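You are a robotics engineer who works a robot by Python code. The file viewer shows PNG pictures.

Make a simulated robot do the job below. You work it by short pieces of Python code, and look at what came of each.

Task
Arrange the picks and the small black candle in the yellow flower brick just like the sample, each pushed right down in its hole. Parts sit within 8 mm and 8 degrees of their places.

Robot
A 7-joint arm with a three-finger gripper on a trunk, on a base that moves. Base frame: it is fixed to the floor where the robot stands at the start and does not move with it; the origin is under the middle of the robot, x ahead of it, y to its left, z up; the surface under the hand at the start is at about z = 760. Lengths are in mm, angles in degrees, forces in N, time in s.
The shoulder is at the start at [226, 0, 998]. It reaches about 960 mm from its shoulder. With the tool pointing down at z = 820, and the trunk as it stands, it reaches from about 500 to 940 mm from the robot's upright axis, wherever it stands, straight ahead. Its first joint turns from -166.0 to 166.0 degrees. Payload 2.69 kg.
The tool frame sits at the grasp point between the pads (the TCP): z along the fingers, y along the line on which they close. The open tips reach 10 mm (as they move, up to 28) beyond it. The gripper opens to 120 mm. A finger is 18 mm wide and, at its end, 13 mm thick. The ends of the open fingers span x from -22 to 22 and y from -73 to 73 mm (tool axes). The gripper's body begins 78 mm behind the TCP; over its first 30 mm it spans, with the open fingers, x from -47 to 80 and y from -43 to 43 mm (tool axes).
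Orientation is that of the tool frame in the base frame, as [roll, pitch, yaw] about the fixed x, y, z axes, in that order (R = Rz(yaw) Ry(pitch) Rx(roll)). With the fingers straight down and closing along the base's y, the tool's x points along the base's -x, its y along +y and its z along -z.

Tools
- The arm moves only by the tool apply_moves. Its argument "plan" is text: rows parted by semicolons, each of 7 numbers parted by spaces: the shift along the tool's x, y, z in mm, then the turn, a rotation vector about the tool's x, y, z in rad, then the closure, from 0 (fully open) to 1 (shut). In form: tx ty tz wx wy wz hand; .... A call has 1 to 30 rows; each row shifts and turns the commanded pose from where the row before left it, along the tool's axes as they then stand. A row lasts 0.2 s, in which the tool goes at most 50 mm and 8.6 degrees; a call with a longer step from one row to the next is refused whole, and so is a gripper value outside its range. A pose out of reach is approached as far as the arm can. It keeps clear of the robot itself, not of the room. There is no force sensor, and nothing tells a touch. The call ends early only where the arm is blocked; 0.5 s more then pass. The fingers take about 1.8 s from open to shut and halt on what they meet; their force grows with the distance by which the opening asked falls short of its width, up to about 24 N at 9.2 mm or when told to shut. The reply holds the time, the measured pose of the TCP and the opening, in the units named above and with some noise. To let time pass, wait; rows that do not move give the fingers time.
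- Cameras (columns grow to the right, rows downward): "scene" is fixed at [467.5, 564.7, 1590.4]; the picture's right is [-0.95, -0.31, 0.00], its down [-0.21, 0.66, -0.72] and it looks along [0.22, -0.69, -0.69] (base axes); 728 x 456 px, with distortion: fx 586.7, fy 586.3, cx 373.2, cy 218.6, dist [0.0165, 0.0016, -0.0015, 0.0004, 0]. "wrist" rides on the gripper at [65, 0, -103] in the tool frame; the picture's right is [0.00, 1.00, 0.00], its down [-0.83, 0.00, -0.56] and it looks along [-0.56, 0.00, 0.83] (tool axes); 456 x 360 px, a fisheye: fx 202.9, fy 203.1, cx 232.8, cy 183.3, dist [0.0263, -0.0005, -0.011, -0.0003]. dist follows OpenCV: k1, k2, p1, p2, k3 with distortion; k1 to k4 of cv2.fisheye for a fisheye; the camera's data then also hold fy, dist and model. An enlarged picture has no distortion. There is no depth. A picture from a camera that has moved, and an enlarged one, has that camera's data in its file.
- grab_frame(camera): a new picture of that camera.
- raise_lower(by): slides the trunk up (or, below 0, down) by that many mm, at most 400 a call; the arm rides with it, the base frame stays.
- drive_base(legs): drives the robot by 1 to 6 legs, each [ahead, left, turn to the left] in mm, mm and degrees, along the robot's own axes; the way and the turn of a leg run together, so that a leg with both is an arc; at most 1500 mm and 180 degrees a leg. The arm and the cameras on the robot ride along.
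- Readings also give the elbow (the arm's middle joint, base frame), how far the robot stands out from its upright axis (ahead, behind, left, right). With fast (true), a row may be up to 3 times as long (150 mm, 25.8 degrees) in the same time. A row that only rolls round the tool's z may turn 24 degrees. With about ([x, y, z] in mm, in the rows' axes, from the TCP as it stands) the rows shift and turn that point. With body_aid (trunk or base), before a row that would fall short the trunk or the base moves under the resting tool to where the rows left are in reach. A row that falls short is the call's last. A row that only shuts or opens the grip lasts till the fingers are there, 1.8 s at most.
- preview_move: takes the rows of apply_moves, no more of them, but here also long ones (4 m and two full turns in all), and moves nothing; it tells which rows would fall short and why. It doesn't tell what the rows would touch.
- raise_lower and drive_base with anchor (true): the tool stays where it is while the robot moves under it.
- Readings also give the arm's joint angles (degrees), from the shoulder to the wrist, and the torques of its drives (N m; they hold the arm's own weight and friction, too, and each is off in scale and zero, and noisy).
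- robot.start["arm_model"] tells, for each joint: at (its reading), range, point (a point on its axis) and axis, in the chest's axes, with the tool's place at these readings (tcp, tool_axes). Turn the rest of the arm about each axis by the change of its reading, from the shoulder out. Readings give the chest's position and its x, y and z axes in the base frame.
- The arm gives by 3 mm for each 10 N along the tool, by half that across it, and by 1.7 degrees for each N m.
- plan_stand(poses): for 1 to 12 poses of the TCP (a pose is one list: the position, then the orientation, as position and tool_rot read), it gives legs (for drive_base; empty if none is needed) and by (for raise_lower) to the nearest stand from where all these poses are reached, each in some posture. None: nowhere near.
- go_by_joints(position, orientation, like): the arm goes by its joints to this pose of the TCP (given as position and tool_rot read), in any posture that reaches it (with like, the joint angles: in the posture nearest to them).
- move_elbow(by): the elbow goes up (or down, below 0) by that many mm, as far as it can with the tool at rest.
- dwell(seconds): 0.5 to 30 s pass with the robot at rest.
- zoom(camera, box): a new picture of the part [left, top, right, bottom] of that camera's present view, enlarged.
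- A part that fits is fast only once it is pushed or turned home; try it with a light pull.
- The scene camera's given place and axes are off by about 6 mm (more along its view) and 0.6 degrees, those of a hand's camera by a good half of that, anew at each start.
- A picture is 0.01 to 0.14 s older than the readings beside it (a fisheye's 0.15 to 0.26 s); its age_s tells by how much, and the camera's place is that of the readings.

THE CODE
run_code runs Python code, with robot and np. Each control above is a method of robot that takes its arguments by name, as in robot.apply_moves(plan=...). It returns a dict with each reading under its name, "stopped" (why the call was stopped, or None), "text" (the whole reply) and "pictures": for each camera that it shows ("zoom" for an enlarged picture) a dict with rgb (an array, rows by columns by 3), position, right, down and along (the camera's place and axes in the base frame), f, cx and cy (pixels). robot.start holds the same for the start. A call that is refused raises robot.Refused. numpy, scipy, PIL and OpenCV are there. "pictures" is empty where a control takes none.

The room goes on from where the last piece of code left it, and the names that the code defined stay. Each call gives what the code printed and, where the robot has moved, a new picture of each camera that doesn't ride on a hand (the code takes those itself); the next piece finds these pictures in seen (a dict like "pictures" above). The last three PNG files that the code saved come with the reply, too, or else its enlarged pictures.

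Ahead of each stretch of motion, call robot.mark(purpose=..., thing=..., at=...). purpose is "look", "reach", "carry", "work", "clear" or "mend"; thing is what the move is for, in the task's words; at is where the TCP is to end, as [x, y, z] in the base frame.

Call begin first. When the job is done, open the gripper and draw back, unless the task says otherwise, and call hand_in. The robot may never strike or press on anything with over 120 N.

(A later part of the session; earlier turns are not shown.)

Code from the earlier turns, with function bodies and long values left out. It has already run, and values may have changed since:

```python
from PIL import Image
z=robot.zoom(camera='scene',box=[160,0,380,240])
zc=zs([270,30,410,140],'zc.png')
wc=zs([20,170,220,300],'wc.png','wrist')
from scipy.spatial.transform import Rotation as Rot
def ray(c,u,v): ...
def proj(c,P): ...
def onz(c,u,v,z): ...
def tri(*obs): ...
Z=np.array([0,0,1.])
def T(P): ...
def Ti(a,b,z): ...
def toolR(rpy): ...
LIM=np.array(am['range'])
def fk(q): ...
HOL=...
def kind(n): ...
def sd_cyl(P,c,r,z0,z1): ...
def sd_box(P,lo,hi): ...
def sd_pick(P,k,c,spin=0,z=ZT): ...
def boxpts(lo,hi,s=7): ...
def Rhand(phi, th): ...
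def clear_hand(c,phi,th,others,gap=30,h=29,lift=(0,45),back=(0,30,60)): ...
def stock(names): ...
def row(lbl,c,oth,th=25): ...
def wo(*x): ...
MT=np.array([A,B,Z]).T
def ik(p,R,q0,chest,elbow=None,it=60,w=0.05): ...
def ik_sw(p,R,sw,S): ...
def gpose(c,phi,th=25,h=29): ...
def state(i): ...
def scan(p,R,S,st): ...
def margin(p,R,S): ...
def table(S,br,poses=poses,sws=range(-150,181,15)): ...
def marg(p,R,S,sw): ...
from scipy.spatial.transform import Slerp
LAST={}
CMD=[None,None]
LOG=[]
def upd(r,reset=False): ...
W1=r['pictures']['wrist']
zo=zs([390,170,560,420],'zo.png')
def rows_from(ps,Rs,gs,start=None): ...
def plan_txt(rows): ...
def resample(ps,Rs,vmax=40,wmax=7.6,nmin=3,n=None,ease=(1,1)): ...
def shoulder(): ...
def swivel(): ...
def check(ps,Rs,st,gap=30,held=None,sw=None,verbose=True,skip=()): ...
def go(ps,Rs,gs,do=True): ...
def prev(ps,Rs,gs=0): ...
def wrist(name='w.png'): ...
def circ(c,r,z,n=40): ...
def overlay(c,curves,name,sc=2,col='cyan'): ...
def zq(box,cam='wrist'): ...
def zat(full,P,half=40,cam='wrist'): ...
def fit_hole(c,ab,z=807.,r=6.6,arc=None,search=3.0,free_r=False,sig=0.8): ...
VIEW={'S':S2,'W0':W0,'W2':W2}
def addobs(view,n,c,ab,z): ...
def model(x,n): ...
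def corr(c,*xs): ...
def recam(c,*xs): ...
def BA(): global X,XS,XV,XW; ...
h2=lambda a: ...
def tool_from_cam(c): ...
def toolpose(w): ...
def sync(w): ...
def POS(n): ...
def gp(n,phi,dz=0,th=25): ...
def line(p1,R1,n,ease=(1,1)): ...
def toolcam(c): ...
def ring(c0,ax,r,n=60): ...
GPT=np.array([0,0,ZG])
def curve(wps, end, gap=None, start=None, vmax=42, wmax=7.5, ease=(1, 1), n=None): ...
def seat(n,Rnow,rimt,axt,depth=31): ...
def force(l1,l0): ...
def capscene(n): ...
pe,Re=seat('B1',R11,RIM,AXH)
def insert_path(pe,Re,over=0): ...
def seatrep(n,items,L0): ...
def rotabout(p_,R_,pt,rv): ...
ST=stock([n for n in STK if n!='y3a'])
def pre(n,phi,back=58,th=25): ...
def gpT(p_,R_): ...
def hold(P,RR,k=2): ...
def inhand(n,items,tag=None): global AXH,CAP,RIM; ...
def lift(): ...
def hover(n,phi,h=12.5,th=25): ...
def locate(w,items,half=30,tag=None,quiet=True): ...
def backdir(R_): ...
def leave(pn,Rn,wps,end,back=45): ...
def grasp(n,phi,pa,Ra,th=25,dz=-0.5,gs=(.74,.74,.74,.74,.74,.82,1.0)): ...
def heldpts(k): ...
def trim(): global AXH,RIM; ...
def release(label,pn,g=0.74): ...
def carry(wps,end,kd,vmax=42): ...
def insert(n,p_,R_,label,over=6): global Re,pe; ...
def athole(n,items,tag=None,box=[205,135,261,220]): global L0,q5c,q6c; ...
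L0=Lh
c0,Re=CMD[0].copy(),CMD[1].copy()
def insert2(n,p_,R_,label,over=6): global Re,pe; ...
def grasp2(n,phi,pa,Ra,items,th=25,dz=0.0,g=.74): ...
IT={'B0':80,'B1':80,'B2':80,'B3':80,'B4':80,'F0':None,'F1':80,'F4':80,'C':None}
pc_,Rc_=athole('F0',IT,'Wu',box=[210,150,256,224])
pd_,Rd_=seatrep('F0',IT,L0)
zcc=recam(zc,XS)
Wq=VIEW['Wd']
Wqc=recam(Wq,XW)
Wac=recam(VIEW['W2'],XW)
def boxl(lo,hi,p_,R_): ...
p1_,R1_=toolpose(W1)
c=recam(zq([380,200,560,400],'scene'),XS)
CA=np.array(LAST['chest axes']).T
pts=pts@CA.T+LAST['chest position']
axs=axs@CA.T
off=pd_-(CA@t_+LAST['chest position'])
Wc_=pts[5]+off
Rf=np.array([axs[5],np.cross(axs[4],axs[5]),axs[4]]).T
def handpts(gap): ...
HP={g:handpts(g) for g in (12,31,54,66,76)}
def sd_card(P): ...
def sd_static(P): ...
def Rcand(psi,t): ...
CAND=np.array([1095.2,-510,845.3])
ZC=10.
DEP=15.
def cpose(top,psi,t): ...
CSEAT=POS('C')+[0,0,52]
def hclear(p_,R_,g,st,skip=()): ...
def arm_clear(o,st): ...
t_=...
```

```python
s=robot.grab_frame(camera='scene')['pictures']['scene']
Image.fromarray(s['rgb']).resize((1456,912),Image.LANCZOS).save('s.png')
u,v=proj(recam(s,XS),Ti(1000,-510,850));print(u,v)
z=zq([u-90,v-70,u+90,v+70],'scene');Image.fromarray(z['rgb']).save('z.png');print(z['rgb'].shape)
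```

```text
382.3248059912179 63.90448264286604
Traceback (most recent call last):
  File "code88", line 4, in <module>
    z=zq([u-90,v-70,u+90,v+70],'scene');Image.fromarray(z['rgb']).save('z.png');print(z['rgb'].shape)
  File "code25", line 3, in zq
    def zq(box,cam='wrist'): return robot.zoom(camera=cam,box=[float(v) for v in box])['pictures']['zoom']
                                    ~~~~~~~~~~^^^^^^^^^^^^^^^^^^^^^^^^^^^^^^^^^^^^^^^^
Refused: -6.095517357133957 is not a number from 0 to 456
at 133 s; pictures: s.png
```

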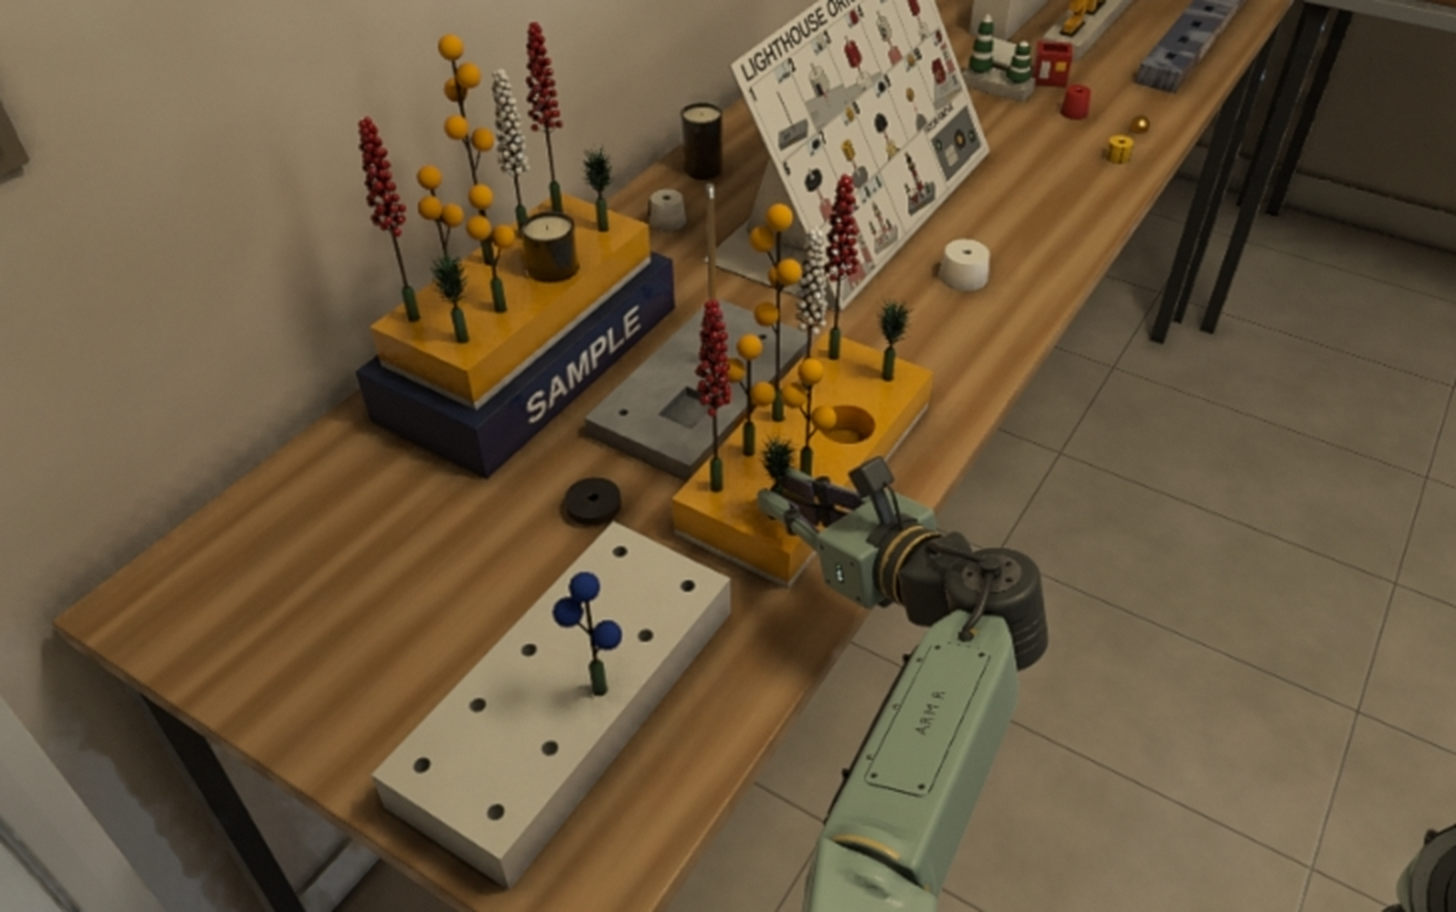

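```python
z=zq([300,10,440,150],'scene');print(z['rgb'].shape)
zc=recam(z,XS)
Image.fromarray(z['rgb']).resize((z['rgb'].shape[1]*2,z['rgb'].shape[0]*2),Image.LANCZOS).save('z.png')
cu=[circ(CAND[:2],27.2,845.3) if False else np.array([Ti(CAND[0]+27.2*np.cos(t),CAND[1]+27.2*np.sin(t),zz) for t in np.linspace(0,6.3,50)]) for zz in (760,845.3)]
cu+=[np.array([Ti(783,-320,762),Ti(937,-320,1029),Ti(937,-738,1029),Ti(783,-738,762),Ti(783,-320,762)])]
cu+=[np.array([Ti(850,-420,760),Ti(982,-420,760),Ti(982,-640,760),Ti(982,-640,900),Ti(982,-420,900),Ti(850,-420,900),Ti(850,-420,760)])]
overlay(zc,cu,'z2.png',2)
print(GPT,CAND,CSEAT,ZC,DEP)
```

```text
(453, 728, 3)
[ 0.   0.  20.5] [1095.2 -510.   845.3] [ 673.7 -111.2  862.4] 10.0 15.0
at 133 s; pictures: z.png, z2.png
```

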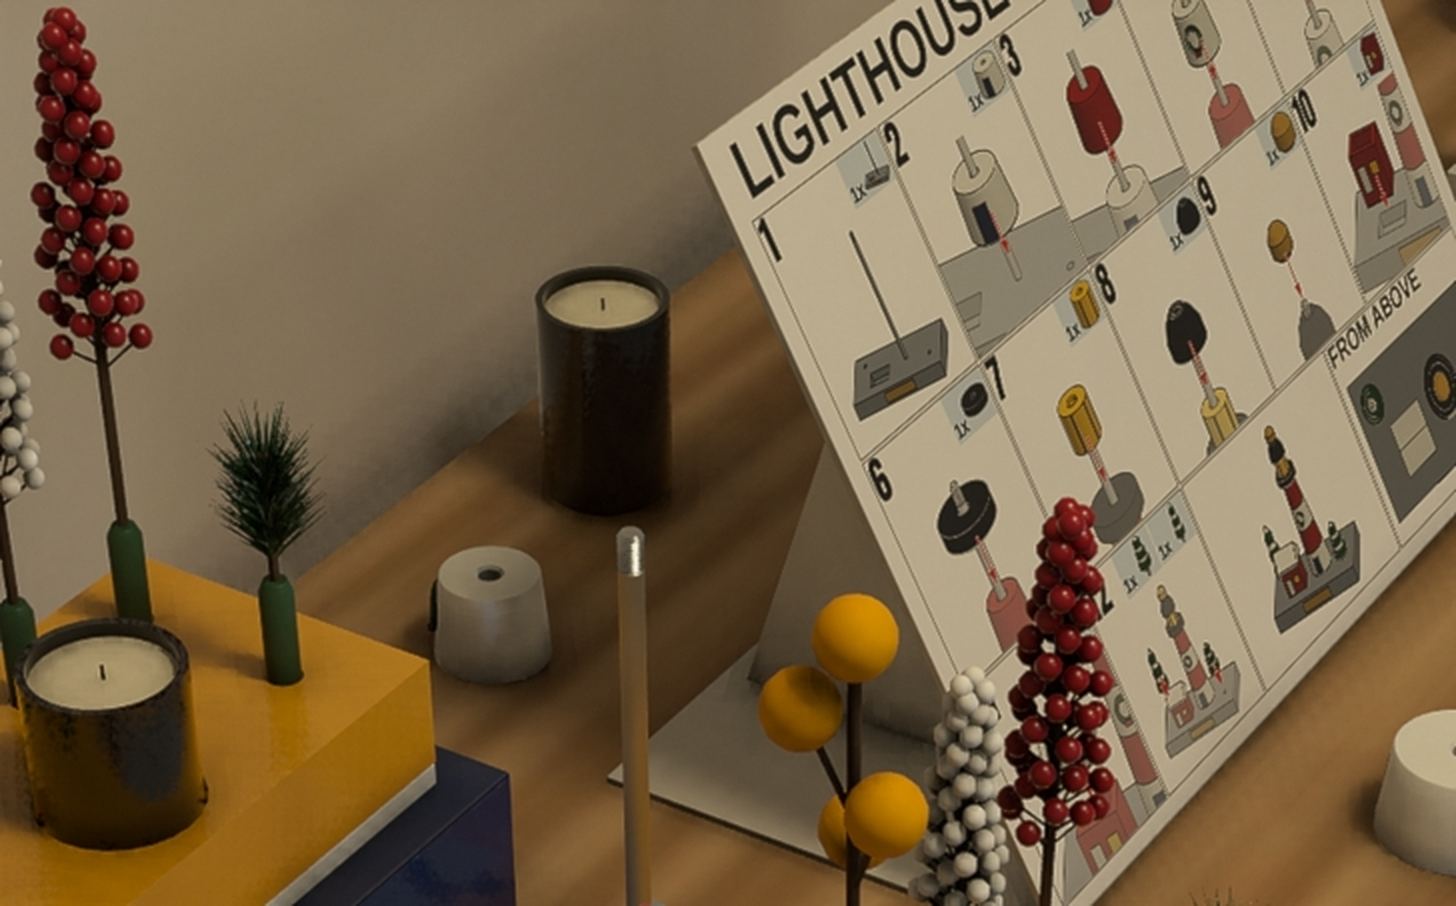

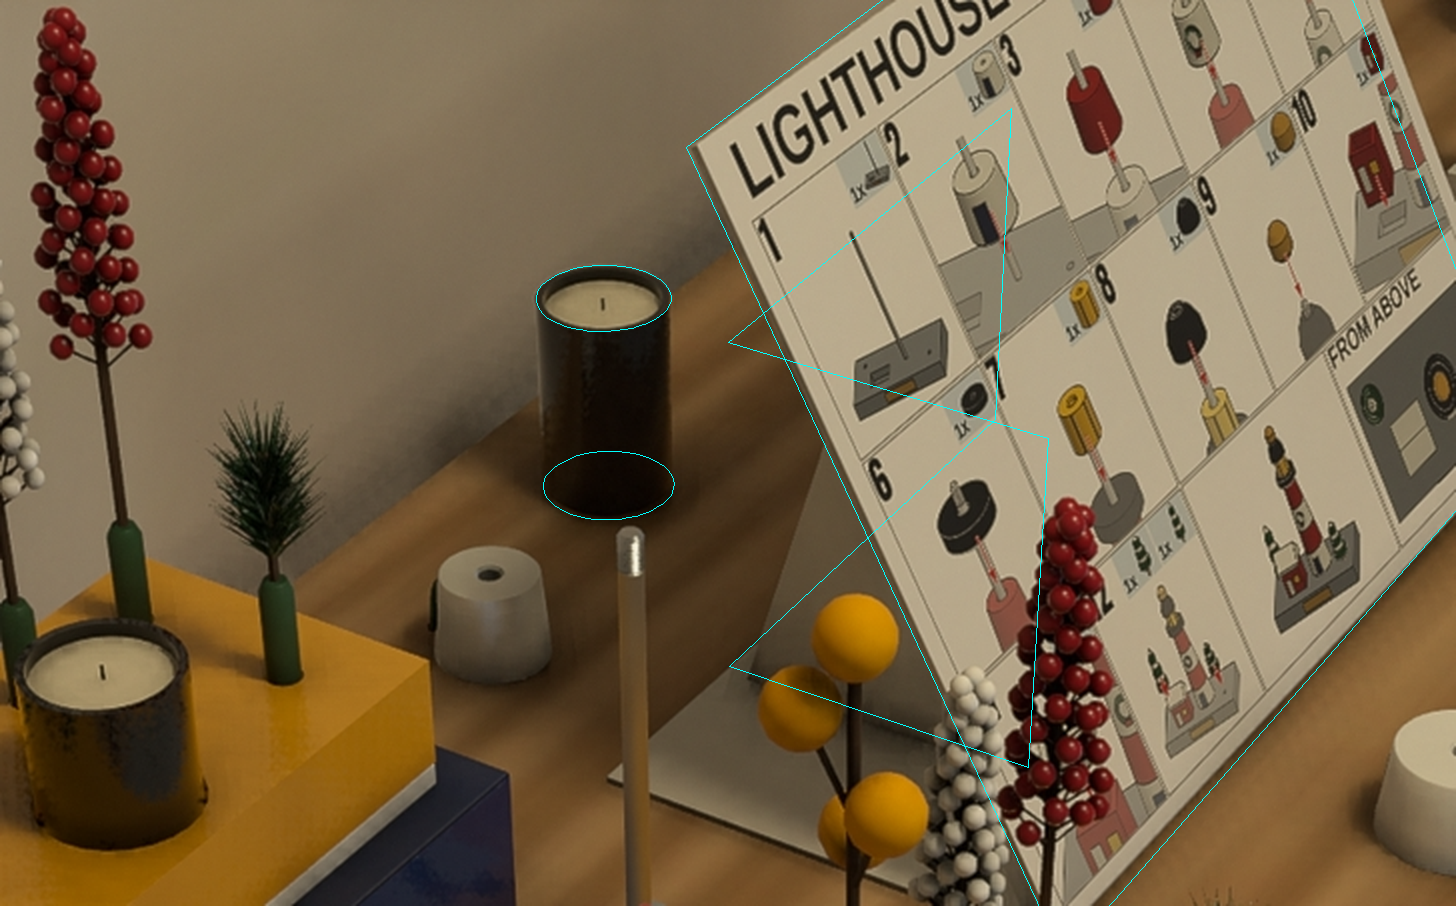

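```python
P0=T(onz(zc,752/2,678/2,765));print('prop foot',P0,'plate corner',T(onz(zc,609/2,777/2,764)))
o,d=ray(zc,822/2,447/2);o=T(o);d=MT.T@d;print('prop upper',o+d*(P0[1]-o[1])/d[1])
def sd_card(P):
    p0=np.array([783,762.]);p1=np.array([937,1029.]);u=(p1-p0)/np.linalg.norm(p1-p0);Q=P[:,[0,2]]-p0
    X=np.stack([Q@u,P[:,1],Q@np.array([-u[1],u[0]])],1)
    prop=np.maximum(sd_box(P,[850,-660,760],[975,-400,990]),np.maximum((P[:,0]-975)*0.945+(P[:,2]-760)*0.327,X[:,2]))
    return np.minimum(np.minimum(sd_box(X,[0,-738,-5],[309,-320,2]),prop),sd_box(P,[790,-740,760],[985,-320,766]))
print(LIM)
def margin(q): return float(np.minimum(q-LIM[:,0],LIM[:,1]-q).min()) if np.ndim(LIM)==2 else None
np.set_printoptions(linewidth=200)
for t in (14,):
  for psi in (-60,-45,-30,-15,0,15,30,45,60):
    print(t,psi,'pick',hclear(*cpose(CAND,psi,t),76,ST),'up',hclear(*cpose(CAND+[0,0,80],psi,t),76,ST),'place',hclear(*cpose(CSEAT,psi,t),66,ST))
for S in [(450,-640),(460,-520),(460,-420),(460,-320),(470,-220)]:
  Sb=Ti(*S,1034)
  print('stand',S)
  for psi in (-30,0,30):
    for sw in (45,65):
      o=ik_sw(*cpose(CAND,psi,14),sw,Sb)
      if o: print('  pick psi',psi,'sw',sw,o[0][0].round(0),arm_clear(o,ST))
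  for sw in (60,90):
      o=ik_sw(*cpose(CSEAT,0,14),sw,Sb)
      if o: print('  place sw',sw,o[0][0].round(0),arm_clear(o,ST))
```

```text
prop foot [ 966.3 -411.1  765. ] plate corner [ 979.1 -328.   764. ]
prop upper [ 936.7 -411.1  874.8]
[[-164.  164.]
 [ -66.  124.]
 [-147.  147.]
 [   2.  147.]
 [-164.  164.]
 [-115.  115.]
 [-172.  172.]]
14 -60 pick [('wall', 9), ('table', 53), ('card', 78)] up [('wall', 9), ('card', 79), ('white3', 126)] place [('B2', 3), ('F1', 9), ('B3', 17)]
14 -45 pick [('wall', 12), ('table', 53), ('card', 67)] up [('wall', 12), ('card', 58), ('white3', 118)] place [('F1', 6), ('B2', 9), ('brick', 18)]
14 -30 pick [('wall', 19), ('table', 53), ('card', 61)] up [('wall', 19), ('card', 43), ('white3', 112)] place [('B2', 10), ('F1', 13), ('brick', 18)]
14 -15 pick [('wall', 29), ('table', 53), ('white3', 56)] up [('wall', 29), ('card', 36), ('white3', 108)] place [('B2', 17), ('F1', 17), ('brick', 18)]
14 0 pick [('wall', 42), ('table', 53), ('white3', 56)] up [('card', 37), ('wall', 42), ('white3', 108)] place [('F4', 17), ('brick', 18), ('B2', 20)]
14 15 pick [('wall', 38), ('table', 53), ('card', 60)] up [('card', 36), ('wall', 38), ('white3', 111)] place [('F4', 13), ('brick', 18), ('B3', 18)]
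14 30 pick [('wall', 28), ('table', 53), ('white3', 58)] up [('wall', 28), ('card', 43), ('white3', 115)] place [('F4', 12), ('B3', 13), ('brick', 18)]
14 45 pick [('wall', 19), ('table', 53), ('white3', 58)] up [('wall', 19), ('card', 58), ('white3', 117)] place [('B3', 3), ('F4', 16), ('brick', 18)]
14 60 pick [('wall', 14), ('table', 53), ('white3', 63)] up [('wall', 14), ('card', 79), ('white3', 120)] place [('B3', -1), ('F4', 12), ('brick', 18)]
stand (450, -640)
  pick psi -30 sw 45 [ -31.  118.  127.   75.   45.   54. -160.] (33.0777560505404, 'card')
  pick psi -30 sw 65 [ -37.  107.  108.   75.   65.   64. -168.] (16.911195438906567, 'card')
  pick psi 0 sw 45 [-30. 120. 126.  79.  56.  53. 161.] (32.27691638742105, 'card')
  pick psi 0 sw 65 [-37. 108. 108.  79.  74.  64. 154.] (17.09347150754389, 'card')
  pick psi 30 sw 45 [-27. 119. 126.  78.  63.  58. 125.] (35.87183135218491, 'card')
  pick psi 30 sw 65 [-33. 108. 108.  78.  81.  70. 120.] (19.29962520703357, 'card')
  place sw 60 [-102.  115.  108.   91.   56.   62. -144.] (70.42824491688722, 'B2')
  place sw 90 [-105.   94.   86.   91.   80.   81. -152.] (70.42824491688722, 'B2')
stand (460, -520)
  pick psi -30 sw 45 [ -24.  121.  125.   83.   50.   51. -177.] (39.82857877036734, 'card')
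  pick psi -30 sw 65 [-30. 109. 107.  83.  70.  62. 175.] (22.64887939590122, 'card')
  pick psi 0 sw 45 [-22. 122. 124.  85.  61.  53. 144.] (38.14750017779943, 'card')
  pick psi 0 sw 65 [-28. 109. 107.  85.  78.  65. 138.] (22.466554917599353, 'card')
  pick psi 30 sw 45 [-18. 121. 125.  83.  66.  59. 110.] (41.84456350501466, 'card')
  pick psi 30 sw 65 [-24. 109. 107.  83.  82.  72. 106.] (24.794995097413775, 'card')
  place sw 60 [-113.  119.  101.  116.   62.   56. -160.] (70.42824491688722, 'B2')
  place sw 90 [-114.   94.   84.  116.   82.   80. -169.] (70.42824491688722, 'B2')
stand (460, -420)
  pick psi -30 sw 45 [-14. 121. 125.  82.  53.  51. 172.] (42.91305481831809, 'card')
  pick psi -30 sw 65 [-20. 109. 107.  82.  72.  63. 165.] (26.065275531317454, 'card')
  pick psi 0 sw 45 [-11. 121. 125.  84.  62.  54. 134.] (40.58029663929155, 'card')
  pick psi 0 sw 65 [-18. 109. 107.  84.  80.  67. 129.] (25.51195252587077, 'card')
  pick psi 30 sw 45 [ -7. 120. 126.  80.  66.  62. 102.] (43.88010311495111, 'card')
  pick psi 30 sw 65 [-13. 108. 108.  80.  83.  74.  98.] (27.39940327421374, 'card')
  place sw 60 [-118.  121.   94.  134.   68.   53. -176.] (70.42824491688722, 'B2')
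  place sw 90 [-117.   93.   82.  134.   83.   79.  176.] (70.42824491688722, 'B2')
stand (460, -320)
  pick psi -30 sw 45 [ -2. 119. 126.  77.  54.  53. 164.] (44.00751555339235, 'card')
  pick psi -30 sw 65 [ -8. 108. 108.  77.  74.  64. 157.] (27.835011313132526, 'card')
  pick psi 0 sw 45 [  1. 119. 126.  77.  62.  58. 127.] (41.0686964269254, 'card')
  pick psi 0 sw 65 [ -5. 108. 108.  77.  80.  69. 123.] (26.661378269026685, 'card')
  pick psi 30 sw 45 [  6. 117. 127.  72.  64.  66.  97.] (43.08948842659014, 'card')
  pick psi 30 sw 65 [  0. 107. 109.  72.  82.  77.  93.] (27.234536388624946, 'card')
  place sw 60 [-118.  122.   86.  148.   73.   52.  165.] (70.42824491688722, 'B2')
  place sw 90 [-115.   93.   79.  148.   84.   80.  159.] (70.42824491688722, 'B2')
stand (470, -220)
  pick psi -30 sw 45 [ 11. 117. 128.  70.  55.  56. 157.] (38.46074831377095, 'B4')
  pick psi -30 sw 65 [  5. 107. 109.  70.  74.  66. 152.] (4.016457543909752, 'B4')
  pick psi 0 sw 45 [ 14. 116. 128.  68.  61.  61. 123.] (40.078293702743295, 'card')
  pick psi 0 sw 65 [  9. 106. 109.  68.  80.  72. 119.] (6.398484284692742, 'B4')
  pick psi 30 sw 45 [ 19. 114. 130.  60.  63.  70.  94.] (39.36950595026333, 'card')
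  pick psi 30 sw 65 [ 14. 105. 111.  60.  81.  80.  91.] (11.797525141311496, 'B4')
  place sw 60 [-112.  121.   77.  161.   77.   53.  141.] (70.42824491688722, 'B2')
  place sw 90 [-105.   93.   74.  161.   84.   83.  136.] (70.42824491688722, 'B2')
at 133 s; pictures: none, as the robot has not moved
```

```python
print(robot.start['joint angles'],robot.start['elbow'],robot.start['position'],robot.start['tool_rot'])
def swv(l):
    S=np.array(l['chest position'])+np.array(l['chest axes']).T@np.array([100,0,0]);p_=np.array(l['position']);R_=toolR(l['tool_rot']);d=p_-235.4*R_[:,2]-S;u=d/np.linalg.norm(d)
    up=Z-u*u[2];up/=np.linalg.norm(up);e=np.array(l['elbow'])-S;return np.degrees(np.arctan2(e@np.cross(up,u),e@up))
for l in LOG[:45]:
    print(l['clock'],np.round(T(l['position'])).tolist(),np.round(l['joint angles']).astype(int).tolist(),round(swv(l)),round(l['chest position'][2]))
def candpts(t):
    R=Rcand(0,t);p,_=cpose([0,0,0],0,t)
    an=np.linspace(0,2*np.pi,36,endpoint=False)
    P=np.array([[27.2*np.cos(a),27.2*np.sin(a),-h] for a in an for h in np.linspace(0,85.3,12)]+[[r*np.cos(a),r*np.sin(a),-85.3] for a in an for r in (9,18)])@MT.T
    return (P-p)@R
for t in (12,14,16):
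  CP=candpts(t)
  for psi in (0,10):
    for ang in (0,15,30,45):
        best={}
        for s in np.arange(0,300,10):
            top=CSEAT+[0,0,45]+s*np.array([-np.sin(np.radians(ang)),0,np.cos(np.radians(ang))])
            p,R=cpose(top,psi,t)
            for nm,X in (('h',HP.setdefault(55,handpts(55))),('c',CP)):
                P=(X@R.T+p)@MT
                for n,(k,cc,sp) in ST.items():
                    d=sd_pick(P,k,cc,sp).min()
                    if d<best.get((nm,n),(99,))[0]: best[nm,n]=(round(d),int(s))
        print(t,psi,ang,sorted(best.items(),key=lambda x:x[1])[:4])
```

```text
[-52.1, 110.9, 53.9, 111.5, 54.7, 112.4, 106.6] [446.8, 242.6, 1145.1] [569.4, -62.0, 1066.9] [-180.0, 0.0, 180.0]
2.1 [459.0, 251.0, 1066.0] [-52, 111, 54, 112, 55, 112, 107] 91 999
3.9 [460.0, 250.0, 968.0] [-52, 111, 54, 112, 55, 112, 106] 91 899
9.0 [625.0, 397.0, 873.0] [-80, 76, 70, 130, 118, 56, -30] 113 899
10.4 [682.0, 390.0, 845.0] [-72, 74, 73, 123, 125, 54, -30] 112 899
11.4 [682.0, 391.0, 843.0] [-72, 75, 74, 122, 125, 53, -30] 111 896
12.8 [682.0, 388.0, 898.0] [-70, 80, 68, 121, 118, 57, -31] 111 896
16.3 [718.0, -29.0, 890.0] [-14, 94, 79, 111, 144, 79, -74] 93 896
18.0 [715.0, -23.0, 847.0] [-16, 91, 83, 114, 150, 77, -77] 94 899
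18.6 [716.0, -22.0, 845.0] [-16, 91, 83, 114, 149, 77, -77] 93 899
19.6 [715.0, -22.0, 848.0] [-16, 91, 83, 113, 148, 78, -76] 93 899
20.5 [716.0, -22.0, 852.0] [-16, 92, 82, 113, 148, 78, -76] 93 899
21.5 [716.0, -21.0, 885.0] [-15, 94, 79, 112, 144, 79, -74] 93 899
22.0 [717.0, -22.0, 886.0] [-15, 94, 79, 112, 144, 79, -74] 93 899
24.1 [716.0, -25.0, 846.0] [-15, 92, 84, 113, 148, 78, -77] 92 895
25.0 [716.0, -26.0, 846.0] [-15, 91, 83, 113, 148, 78, -77] 92 896
26.2 [716.0, -25.0, 850.0] [-15, 92, 82, 112, 146, 79, -76] 93 896
27.1 [715.0, -25.0, 846.0] [-15, 92, 83, 113, 148, 78, -76] 93 896
28.0 [717.0, -24.0, 846.0] [-15, 92, 83, 112, 147, 78, -76] 93 896
31.7 [704.0, 409.0, 867.0] [-71, 79, 72, 111, 102, 46, -9] 110 898
34.2 [756.0, 391.0, 844.0] [-64, 78, 74, 104, 107, 44, -10] 108 898
39.8 [712.0, -138.0, 890.0] [4, 99, 85, 98, 145, 82, -82] 86 900
41.8 [713.0, -135.0, 846.0] [3, 95, 89, 100, 150, 81, -86] 87 900
42.9 [714.0, -135.0, 847.0] [3, 96, 88, 100, 149, 81, -84] 86 899
43.6 [713.0, -136.0, 848.0] [3, 96, 88, 100, 148, 81, -84] 87 899
44.3 [712.0, -136.0, 850.0] [3, 96, 88, 100, 148, 81, -84] 86 899
45.0 [712.0, -136.0, 846.0] [3, 96, 88, 100, 150, 81, -85] 87 899
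46.1 [712.0, -134.0, 847.0] [3, 96, 88, 100, 148, 82, -84] 87 899
51.4 [749.0, 394.0, 865.0] [-38, 85, 61, 44, 50, 94, 74] 117 897
54.1 [767.0, 342.0, 844.0] [-37, 82, 62, 51, 51, 87, 72] 119 897
60.3 [714.0, -196.0, 890.0] [17, 106, 94, 85, 139, 84, -90] 76 897
60.6 [713.0, -196.0, 890.0] [17, 106, 94, 85, 139, 84, -90] 76 897
62.7 [712.0, -193.0, 847.0] [17, 103, 97, 87, 143, 84, -94] 77 898
63.6 [713.0, -194.0, 847.0] [17, 103, 96, 86, 142, 84, -93] 76 897
67.0 [622.0, 146.0, 869.0] [-46, 102, 81, 139, 140, 76, -87] 81 899
69.7 [676.0, 140.0, 841.0] [-41, 97, 90, 133, 156, 72, -89] 83 899
73.3 [648.0, -192.0, 885.0] [13, 105, 93, 101, 147, 90, -95] 77 898
75.4 [647.0, -191.0, 843.0] [14, 101, 97, 102, 152, 90, -99] 77 898
76.3 [649.0, -193.0, 844.0] [14, 102, 96, 102, 151, 90, -99] 77 898
79.6 [699.0, 119.0, 870.0] [-24, 107, 89, 119, 139, 94, -99] 76 898
82.1 [749.0, 131.0, 842.0] [-22, 104, 93, 111, 143, 87, -97] 77 898
86.3 [715.0, -78.0, 887.0] [-8, 106, 89, 107, 141, 74, -86] 78 899
88.6 [713.0, -81.0, 843.0] [-7, 102, 93, 108, 146, 74, -90] 78 900
89.5 [715.0, -80.0, 846.0] [-7, 103, 93, 108, 145, 74, -89] 78 899
92.7 [620.0, 209.0, 872.0] [-58, 101, 79, 141, 139, 67, -81] 83 898
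95.4 [678.0, 200.0, 841.0] [-51, 98, 86, 132, 144, 65, -80] 84 899
12 0 0 [(('h', 'B2'), (12, 100)), (('h', 'B3'), (19, 0)), (('c', 'B3'), (20, 0)), (('c', 'B2'), (20, 160))]
12 0 15 [(('h', 'B3'), (19, 0)), (('h', 'B2'), (19, 0)), (('c', 'B3'), (20, 0)), (('h', 'F4'), (25, 30))]
12 0 30 [(('h', 'B3'), (19, 0)), (('h', 'B2'), (19, 0)), (('c', 'B3'), (20, 0)), (('h', 'F4'), (25, 30))]
12 0 45 [(('h', 'B3'), (19, 0)), (('h', 'B2'), (19, 0)), (('c', 'B3'), (20, 0)), (('h', 'F4'), (25, 30))]
12 10 0 [(('h', 'B3'), (17, 0)), (('h', 'B2'), (17, 100)), (('c', 'B3'), (20, 0)), (('c', 'B2'), (20, 160))]
12 10 15 [(('h', 'B3'), (17, 0)), (('c', 'B3'), (20, 0)), (('h', 'B2'), (22, 0)), (('h', 'F4'), (23, 0))]
12 10 30 [(('h', 'B3'), (17, 0)), (('c', 'B3'), (20, 0)), (('h', 'B2'), (22, 0)), (('h', 'F4'), (23, 0))]
12 10 45 [(('h', 'B3'), (17, 0)), (('c', 'B3'), (20, 0)), (('h', 'B2'), (22, 0)), (('h', 'F4'), (23, 0))]
14 0 0 [(('h', 'B2'), (12, 100)), (('c', 'B3'), (20, 0)), (('c', 'B2'), (20, 160)), (('h', 'B3'), (23, 0))]
14 0 15 [(('c', 'B3'), (20, 0)), (('h', 'B3'), (23, 0)), (('h', 'B2'), (23, 0)), (('h', 'F4'), (25, 30))]
14 0 30 [(('c', 'B3'), (20, 0)), (('h', 'B3'), (23, 0)), (('h', 'B2'), (23, 0)), (('h', 'F4'), (25, 30))]
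14 0 45 [(('c', 'B3'), (20, 0)), (('h', 'B3'), (23, 0)), (('h', 'B2'), (23, 0)), (('h', 'F4'), (25, 30))]
14 10 0 [(('h', 'B2'), (17, 100)), (('h', 'B3'), (19, 0)), (('c', 'B3'), (20, 0)), (('c', 'B2'), (20, 160))]
14 10 15 [(('h', 'B3'), (19, 0)), (('c', 'B3'), (20, 0)), (('h', 'F4'), (23, 0)), (('h', 'B2'), (25, 0))]
14 10 30 [(('h', 'B3'), (19, 0)), (('c', 'B3'), (20, 0)), (('h', 'F4'), (23, 0)), (('h', 'B2'), (25, 0))]
14 10 45 [(('h', 'B3'), (19, 0)), (('c', 'B3'), (20, 0)), (('h', 'F4'), (23, 0)), (('h', 'B2'), (25, 0))]
16 0 0 [(('h', 'B2'), (11, 100)), (('c', 'B3'), (20, 0)), (('c', 'B2'), (20, 160)), (('h', 'F4'), (25, 30))]
16 0 15 [(('c', 'B3'), (20, 0)), (('h', 'B3'), (25, 0)), (('h', 'F4'), (25, 30)), (('h', 'B2'), (26, 0))]
16 0 30 [(('c', 'B3'), (20, 0)), (('h', 'B3'), (25, 0)), (('h', 'F4'), (25, 30)), (('h', 'B2'), (26, 0))]
16 0 45 [(('c', 'B3'), (20, 0)), (('h', 'B3'), (25, 0)), (('h', 'F4'), (25, 30)), (('h', 'B2'), (26, 0))]
16 10 0 [(('h', 'B2'), (16, 100)), (('h', 'B3'), (19, 50)), (('c', 'B3'), (20, 0)), (('c', 'B2'), (20, 160))]
16 10 15 [(('h', 'B3'), (19, 0)), (('c', 'B3'), (20, 0)), (('h', 'F4'), (23, 0)), (('h', 'F1'), (28, 60))]
16 10 30 [(('h', 'B3'), (19, 0)), (('c', 'B3'), (20, 0)), (('h', 'F4'), (23, 0)), (('h', 'F1'), (28, 10))]
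16 10 45 [(('h', 'B3'), (19, 0)), (('c', 'B3'), (20, 0)), (('h', 'F4'), (23, 0)), (('h', 'F1'), (27, 10))]
at 133 s; pictures: none, as the robot has not moved
```

```python
from scipy.interpolate import BSpline
def simq(q0,ps,Rs,S,Rc=np.eye(3),W=np.ones(7),sub=3):
    # min-norm following in chest axes (chest origin = S-100*x)
    C0=S-Rc@np.array([100,0,0.]);q=np.array(q0,float);out=[]
    for p_,R_ in zip(ps,Rs):
        pt=Rc.T@(p_-C0);Rt=Rc.T@R_
        for it in range(12):
            t_,Rq,pts,axs=fk(q);e=np.r_[(pt-t_)/1000,Rot.from_matrix(Rt@Rq.T).as_rotvec()]
            if np.abs(e).max()<2e-5:break
            J=np.vstack([np.cross(axs,t_-pts).T/1000,axs.T]);w=1/W.copy()
            for k in range(3):
                dq=np.degrees(w*(J.T@np.linalg.solve((J*w)@J.T+1e-7*np.eye(6),e)))
                dq*=min(1,3/np.abs(dq).max())
                bad=((q+dq>LIM[:,1])|(q+dq<LIM[:,0]))&(w>1e-5)
                if not bad.any():break
                w[bad]=1e-6
            q=q+dq
        out.append(q.copy())
    return np.array(out)
def qsw(q):
    t_,R_,pts,axs=fk(q);S=np.array([100,0,0.]);d=t_-235.4*R_[:,2]-S;u=d/np.linalg.norm(d)
    up=Z-u*u[2];up/=np.linalg.norm(up);e=pts[3]-S;return np.degrees(np.arctan2(e@np.cross(up,u),e@up))
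# validate on logged moves
for i in range(2,len(LOG)-1):
    a,b=LOG[i],LOG[i+1]
    if np.linalg.norm(np.array(a['position'])-b['position'])>40 and np.linalg.norm(np.array(a['chest position'])-b['chest position'])<10:
        qa,qb=np.array(a['joint angles']),np.array(b['joint angles']);ta,Ra,_,_=fk(qa);tb,Rb,_,_=fk(qb)
        s=np.linspace(0,1,25)[1:];Q=simq(qa,[ta+(tb-ta)*x for x in s],Slerp([0,1],Rot.from_matrix([Ra,Rb]))(s).as_matrix(),np.array([100,0,0.]))
        print(b['clock'],'sw',round(qsw(qa)),'->',round(qsw(qb)),'sim',round(qsw(Q[-1])))
```

```text
10.4 sw 112 -> 112 sim 112
12.8 sw 111 -> 110 sim 110
16.3 sw 110 -> 93 sim 98
18.0 sw 93 -> 93 sim 93
24.1 sw 93 -> 92 sim 93
31.7 sw 93 -> 109 sim 96
34.2 sw 109 -> 109 sim 109
39.8 sw 109 -> 86 sim 99
41.8 sw 86 -> 87 sim 86
51.4 sw 87 -> 119 sim 114
54.1 sw 119 -> 119 sim 118
60.3 sw 119 -> 76 sim 88
62.7 sw 76 -> 76 sim 76
67.0 sw 77 -> 81 sim 78
69.7 sw 81 -> 83 sim 83
73.3 sw 83 -> 77 sim 82
75.4 sw 77 -> 77 sim 76
79.6 sw 77 -> 76 sim 79
82.1 sw 76 -> 77 sim 76
86.3 sw 77 -> 78 sim 78
88.6 sw 78 -> 78 sim 78
92.7 sw 78 -> 83 sim 80
95.4 sw 83 -> 84 sim 84
98.5 sw 84 -> 75 sim 79
110.5 sw 77 -> 75 sim 75
111.8 sw 75 -> 76 sim 76
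116.4 sw 76 -> 80 sim 78
122.8 sw 82 -> 84 sim 81
125.2 sw 84 -> 89 sim 89
130.2 sw 89 -> 82 sim 90
at 133 s; pictures: none, as the robot has not moved
```

```python
TC=13.
CP=candpts(TC)
def cpath(C,k=2,**kw):
    C=np.array(C,float);k=min(k,len(C)-1)
    kn=np.r_[[0]*k,np.linspace(0,1,len(C)-k+1),[1]*k];Q=BSpline(kn,C,k)(np.linspace(0,1,200))
    L=[cpose(q[:3],q[3],TC) for q in Q]
    return resample([l[0] for l in L],[l[1] for l in L],**kw)
def armq(q,S,Rc,st):
    t_,R_,pts,axs=fk(q);C0=S-Rc@np.array([100,0,0.]);E=C0+Rc@pts[3];Wp=C0+Rc@(t_-235.4*R_[:,2])
    fa=Rc@axs[4];fa*=np.sign(fa@(Wp-E));ua=Rc@axs[2];ua*=np.sign(ua@(E-S))
    return arm_clear((None,E,Wp,ua,fa),st)
def report(Q,S,Rc=np.eye(3),st=None):
    st=ST if st is None else st
    c=[armq(q,S,Rc,st) for q in Q];i=int(np.argmin([x[0] for x in c]))
    return 'sw %d..%d arm %d %s@%d qmin %s qmax %s'%(qsw(Q[0]),qsw(Q[-1]),c[i][0],c[i][1],i,Q.min(0).round().astype(int).tolist(),Q.max(0).round().astype(int).tolist())
for S in [(450,-380),(450,-440),(420,-400),(420,-450),(450,-500)]:
    Sb=Ti(*S,1034);print(S)
    pp=8
    tv=[S[0]+480,S[1]-40,1110,pp]
    P,RR=cpath([tv,[1095,-510,1110,pp],[1095,-510,980,pp],[*CAND,pp]],vmax=25)
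    for sw in (60,70,80):
        o=ik_sw(*cpose(tv[:3],pp,TC),sw,Sb);Q=simq(o[0][0],P,RR,Sb);print('  in ',sw,'j2',o[0][0][1].round(),report(Q,Sb))
    o=ik_sw(*cpose(CAND,pp,TC),50,Sb)
    P,RR=cpath([[*CAND,pp],[1095,-510,1000,pp],[1095,-510,1160,pp],[850,-400,1160,20],[600,-200,1160,35],[600,-111,1050,35],[650,-111,950,20],[*(CSEAT+[0,0,45]),15],[*CSEAT,15]],vmax=25)
    Q=simq(o[0][0],P,RR,Sb);print('  out',report(Q,Sb),Q[-1].round())
```

```text
(450, -380)
  in  60 j2 133.0 sw 59..24 arm 47 card@18 qmin [-43, 128, 78, 62, 35, 49, 125] qmax [7, 133, 148, 98, 57, 86, 139]
  in  70 j2 126.0 sw 69..60 arm 30 card@18 qmin [-41, 110, 73, 62, 63, 68, 121] qmax [-7, 126, 112, 98, 76, 93, 132]
  in  80 j2 119.0 sw 79..79 arm 5 card@18 qmin [-38, 99, 68, 62, 69, 79, 118] qmax [-8, 119, 96, 98, 91, 100, 129]
  out sw 50..115 arm 43 card@0 qmin [-109, 70, 30, 55, 47, 62, 98] qmax [-5, 124, 121, 140, 96, 115, 151] [-108.   70.   71.  140.   96.  106.  151.]
(450, -440)
  in  60 j2 133.0 sw 59..24 arm 47 card@17 qmin [-44, 129, 78, 66, 36, 47, 125] qmax [1, 133, 148, 97, 57, 86, 143]
  in  70 j2 126.0 sw 69..62 arm 27 card@17 qmin [-41, 110, 73, 66, 63, 68, 121] qmax [-15, 126, 110, 97, 77, 93, 136]
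  in  80 j2 119.0 sw 79..80 arm 3 card@17 qmin [-38, 98, 68, 66, 69, 79, 118] qmax [-15, 119, 95, 97, 92, 100, 133]
  out sw 50..113 arm 42 card@0 qmin [-111, 72, 35, 59, 53, 61, 110] qmax [-13, 124, 120, 131, 97, 115, 161] [-109.   72.   72.  131.   97.  103.  161.]
(420, -400)
  in  60 j2 133.0 sw 59..25 arm 42 card@19 qmin [-44, 124, 78, 53, 32, 52, 125] qmax [7, 133, 149, 98, 57, 86, 147]
  in  70 j2 126.0 sw 69..56 arm 28 card@19 qmin [-41, 111, 73, 53, 60, 66, 121] qmax [-3, 126, 117, 98, 70, 93, 139]
  in  80 j2 119.0 sw 79..80 arm 1 card@19 qmin [-38, 98, 68, 53, 69, 80, 118] qmax [-5, 119, 96, 98, 91, 100, 136]
  out sw 50..113 arm 37 card@0 qmin [-105, 72, 35, 44, 53, 63, 105] qmax [0, 124, 123, 134, 97, 115, 152] [-103.   72.   72.  134.   97.  104.  152.]
(420, -450)
  in  60 j2 133.0 sw 59..25 arm 42 card@18 qmin [-44, 125, 78, 56, 31, 50, 125] qmax [2, 133, 149, 97, 57, 86, 150]
  in  70 j2 126.0 sw 69..59 arm 25 card@18 qmin [-41, 110, 73, 56, 61, 67, 121] qmax [-10, 126, 114, 97, 73, 93, 142]
  in  80 j2 119.0 sw 80..81 arm 0 card@18 qmin [-38, 97, 68, 56, 69, 79, 118] qmax [-11, 119, 95, 97, 91, 100, 138]
  out sw 50..112 arm 37 card@0 qmin [-107, 74, 39, 47, 57, 62, 114] qmax [-7, 124, 122, 127, 98, 115, 160] [-105.   74.   72.  127.   98.  101.  160.]
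(450, -500)
  in  60 j2 133.0 sw 59..24 arm 47 card@17 qmin [-44, 130, 78, 67, 36, 46, 125] qmax [-6, 133, 147, 98, 57, 86, 148]
  in  70 j2 126.0 sw 69..62 arm 25 card@17 qmin [-41, 110, 73, 67, 63, 67, 121] qmax [-22, 126, 109, 98, 77, 93, 140]
  in  80 j2 119.0 sw 80..82 arm 0 card@17 qmin [-38, 97, 68, 67, 69, 79, 118] qmax [-22, 119, 93, 98, 92, 100, 137]
  out sw 50..111 arm 41 card@0 qmin [-112, 75, 40, 60, 58, 59, 121] qmax [-20, 124, 120, 121, 97, 115, 170] [-109.   75.   72.  121.   97.  100.  170.]
at 133 s; pictures: none, as the robot has not moved
```

```python
for S in [(450,-620),(450,-680),(450,-740),(460,-800)]:
    Sb=Ti(*S,1034);print(S)
    for pp in (-22,):
        tv=[S[0]+500,S[1]+20,1095,-55]
        P,RR=cpath([tv,[1095,-540,1095,pp-10],[1095,-510,980,pp],[*CAND,pp]],vmax=25)
        for sw in (66,72):
            o=ik_sw(*cpose(tv[:3],tv[3],TC),sw,Sb);Q=simq(o[0][0],P,RR,Sb);print('  in ',sw,o[0][0].round(),report(Q,Sb))
        o=ik_sw(*cpose(CAND,pp,TC),52,Sb);print('  pick',o[0][0].round())
        P,RR=cpath([[*CAND,pp],[1095,-510,1000,pp-5],[1095,-510,1150,pp-15],[850,-430,1150,-30],[600,-260,1080,-15],[590,-115,1020,0],[650,-111,950,0],[*(CSEAT+[0,0,45]),0],[*CSEAT,0]],vmax=25)
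        Q=simq(o[0][0],P,RR,Sb);print('  out',report(Q,Sb),Q[-1].round())
```

```text
(450, -620)
  in  66 [ -51.  128.   81.   92.   47.   84. -158.] sw 65..26 arm 44 card@17 qmin [-50, 127, 81, 63, 26, 47, -168] qmax [-19, 128, 147, 91, 49, 84, -159]
  in  72 [ -49.  123.   77.   92.   52.   87. -161.] sw 71..42 arm 36 card@17 qmin [-49, 119, 78, 63, 46, 53, -172] qmax [-28, 123, 129, 91, 60, 88, -161]
  pick [ -32.  115.  120.   76.   56.   57. -176.]
  out sw 53..112 arm 34 card@0 qmin [-110, 78, 46, 65, 56, 59, -176] qmax [-32, 115, 118, 110, 96, 115, -155] [-103.   78.   70.   95.   96.   98. -156.]
(450, -680)
  in  66 [ -51.  128.   81.   92.   47.   84. -158.] sw 65..26 arm 41 card@18 qmin [-50, 125, 81, 58, 23, 50, -158] qmax [-23, 128, 147, 91, 48, 85, -153]
  in  72 [ -49.  123.   77.   92.   52.   87. -161.] sw 72..63 arm 18 card@18 qmin [-49, 108, 78, 58, 52, 64, -172] qmax [-34, 123, 111, 91, 67, 90, -161]
  pick [ -35.  114.  121.   72.   53.   59. -168.]
  out sw 52..89 arm 32 card@0 qmin [-115, 94, 63, 45, 45, 60, -168] qmax [-29, 124, 120, 100, 79, 99, -142] [-101.   94.   87.   80.   79.   82. -146.]
(450, -740)
  in  66 [ -51.  128.   81.   92.   47.   84. -158.] sw 65..27 arm 37 card@20 qmin [-50, 121, 81, 50, 20, 54, -158] qmax [-26, 128, 147, 91, 48, 85, -146]
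  in  72 [ -49.  123.   77.   92.   52.   87. -161.] sw 72..72 arm 7 card@20 qmin [-49, 102, 78, 50, 52, 71, -165] qmax [-35, 123, 103, 91, 70, 92, -155]
  pick [ -37.  112.  122.   65.   50.   61. -159.]
  out sw 52..84 arm 28 card@0 qmin [-110, 97, 71, 31, 44, 62, -159] qmax [-27, 124, 122, 89, 74, 100, -131] [ -93.   97.   92.   62.   74.   82. -135.]
(460, -800)
  in  66 [ -51.  128.   81.   92.   47.   84. -158.] sw 65..28 arm 34 card@21 qmin [-51, 118, 81, 42, 17, 57, -158] qmax [-26, 128, 147, 91, 47, 86, -135]
  in  72 [ -49.  123.   77.   92.   52.   87. -161.] sw 72..74 arm 3 card@21 qmin [-50, 100, 77, 42, 52, 73, -161] qmax [-36, 123, 102, 91, 70, 94, -147]
  pick [ -39.  110.  123.   59.   48.   64. -151.]
  out sw 52..-32 arm 26 card@0 qmin [-65, 95, 31, -55, 21, 64, -151] qmax [-8, 124, 147, 58, 137, 116, -65] [ -61.   98.   32.  -10.  135.   88. -100.]
at 133 s; pictures: none, as the robot has not moved
```

```python
w=wrist('w.png');pw,Rw=toolpose(w);print('tool',T(pw),'pe',T(pe),'CMD',T(CMD[0]))
S0=shoulder();Rc=np.array(LAST['chest axes']).T;q0=np.array(LAST['joint angles']);print(T(S0))
pn=pe+1.0*Z
tv=[T(S0)[0]+525,T(S0)[1]-105,1112-138,5]
pt,Rt=cpose(tv[:3],tv[3],TC)
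o=ik_sw(pt,Rt,76,S0);qt=o[0][0];print('target',T(pt),qt.round())
# orientation path from the joint line
ss=np.linspace(0,1,200);RJ=Rot.from_matrix([Rc@fk(q0+(qt-q0)*s)[1] for s in ss])
d0=(Rot.from_matrix(Re)*RJ[0].inv()).as_rotvec();d1=(Rot.from_matrix(Rt)*RJ[-1].inv()).as_rotvec()
RJ=Rot.from_rotvec(np.outer(1-ss,d0)+np.outer(ss,d1))*RJ
print('rot length',np.degrees((RJ[:-1].inv()*RJ[1:]).magnitude().sum()),'direct',np.degrees((RJ[0].inv()*RJ[-1]).magnitude()))
for i in range(0,200,25): print(i,(MT.T@RJ[i].as_matrix())[:,2].round(2),(MT.T@RJ[i].as_matrix())[:,0].round(2))
b=backdir(Re)
def plan_out(c1,c2,lag=0.12):
    C=np.array([pn+b*24,pn+b*70,Ti(*c1),Ti(*c2),pt]);k=2
    kn=np.r_[[0]*k,np.linspace(0,1,len(C)-k+1),[1]*k];X=BSpline(kn,C,k)(ss)
    u=np.clip((ss-lag*(1-np.exp(-ss/lag)))/(1-lag*(1-np.exp(-1/lag))),0,1)
    RRs=Slerp(ss,RJ)(u).as_matrix()
    P,RR=resample(X,RRs,vmax=36,wmax=8.0,ease=(0,1))
    return np.vstack([[pn+b*7,pn+b*24],P]),np.vstack([[Re,Re],RR])
P,RR=plan_out((585,75,885),(590,110,950))
GG=np.r_[[0.66]*4,np.linspace(0.66,0.37,len(P)-4)]
check(P,RR,ST,gap=[int(round(120*(1-g)/5)*5) for g in GG],sw=85)
Q=simq(q0,P,RR,S0,Rc);print(len(P),report(Q,S0,Rc),Q[-1].round())
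sv=[CMD[0],CMD[1]];prev(P,RR,GG)
```

```text
tool [653.6  37.1 842.2] pe [656.4  35.8 842.9] CMD [656.4  35.8 836.9]
[109.5 235.  896.3]
target [632.3 129.9 968.7] [-26. 122.  75.  87.  70.  98. 120.]
rot length 184.41636571560437 direct 161.54765886974258
0 [ 0.9 -0.3 -0.3] [ 0.3 -0.1  0.9]
25 [ 0.9 -0.2 -0.4] [ 0.3 -0.5  0.8]
50 [ 0.8 -0.1 -0.5] [ 0.3 -0.8  0.6]
75 [ 0.8  0.1 -0.6] [ 0.2 -0.9  0.2]
100 [ 0.7  0.1 -0.7] [ 0.1 -1.  -0.1]
125 [ 0.6  0.1 -0.8] [-0.2 -0.9 -0.3]
150 [ 0.5  0.1 -0.9] [-0.5 -0.7 -0.4]
175 [ 0.3  0.1 -0.9] [-0.8 -0.5 -0.3]
clear: [(('hand', 'F0'), (2.1, 0)), (('hand', 'brick'), (5.8, 0)), (('hand', 'F1'), (18.5, 0))]
27 sw 83..83 arm 146 table@0 qmin [-36, 97, 70, 87, 75, 66, -87] qmax [-24, 124, 89, 140, 156, 103, 119] [-24. 116.  70.  87.  75. 103. 119.]
rows 27 max 23.7 7.7
every row is in reach
at 133 s; pictures: scene, w.png
```

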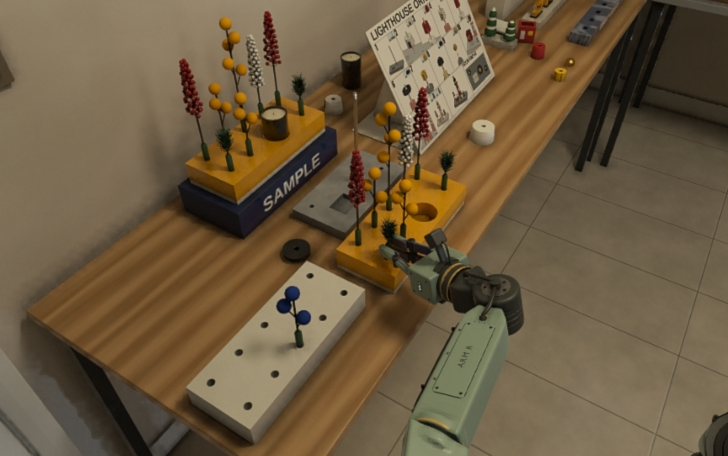

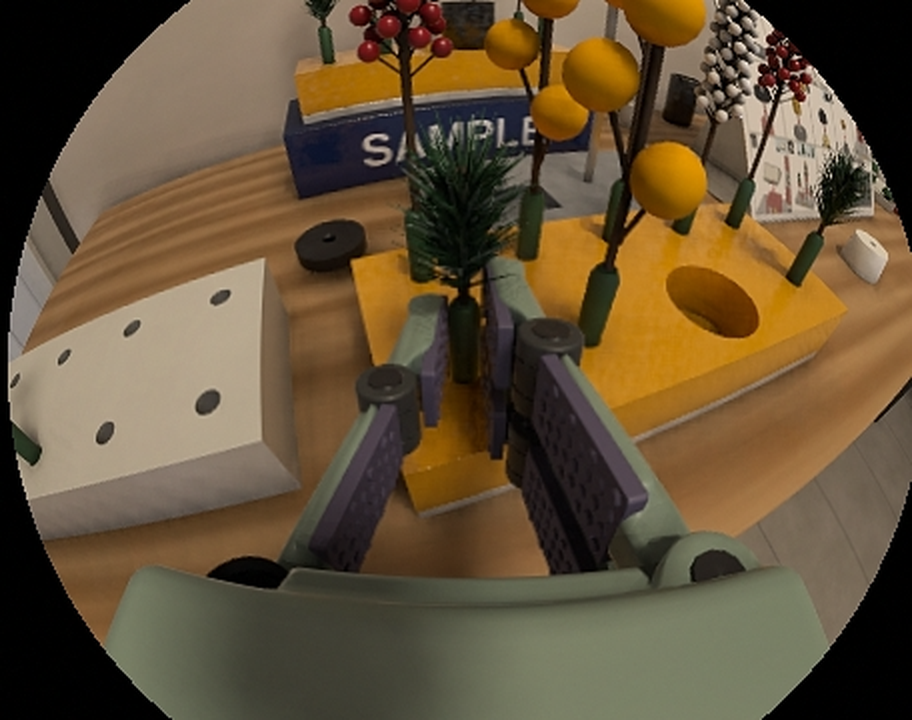

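```python
cl=[hclear(p_,R_,int(round(120*(1-g)/5)*5),ST)[0] for p_,R_,g in zip(P,RR,GG)];print(cl)
assert min(c[1] for c in cl[4:])>=12
release('second pine pick',pn,0.66)
robot.mark(purpose='clear',thing='second pine pick',at=[float(v) for v in P[-1]])
P2,RR2=hold(P,RR,1);r=go(P2,RR2,np.r_[GG,GG[-1]]);print(swivel(),r['trunk travel left (down, up)'])
w=wrist('w.png')
```

```text
[('F0', 2), ('F0', 4), ('brick', 17), ('brick', 24), ('brick', 30), ('brick', 35), ('brick', 40), ('brick', 44), ('F0', 46), ('F0', 45), ('F0', 44), ('F0', 43), ('F0', 41), ('F0', 40), ('F0', 39), ('F0', 38), ('F0', 39), ('F0', 41), ('F0', 41), ('F0', 43), ('F0', 45), ('F0', 46), ('F0', 48), ('F0', 50), ('F0', 52), ('F0', 53), ('F0', 54)]
t 133.6 stop None T [653.7  34.5 842.5] err [-2.7 -1.3 -1.4] rot [-0.15, -0.09, 0.07] gap 40.9
   q [-33.3  96.9  89.4 132.1 156.2  65.9 -86.2] elbowT [382.1 468.1 938.7] chest [60.5, 204.2, 897.0] tq [-1.14, 12.54, -11.3, -0.52, 1.24, -0.13, 0.02]
t 139.4 stop None T [630.  130.7 968.3] err [-2.3  0.9 -0.4] rot [-0.0, -0.0, -0.2] gap 75.1
   q [-22.9 112.   66.1  88.5  79.3 107.  117.4] elbowT [ 395.1  398.7 1046.9] chest [59.6, 204.6, 898.1] tq [-0.45, 15.18, -9.07, -1.68, 0.37, -0.11, 0.01]
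90.40555502340655 [-475.0, 138.0]
at 139 s; pictures: scene, w.png
```

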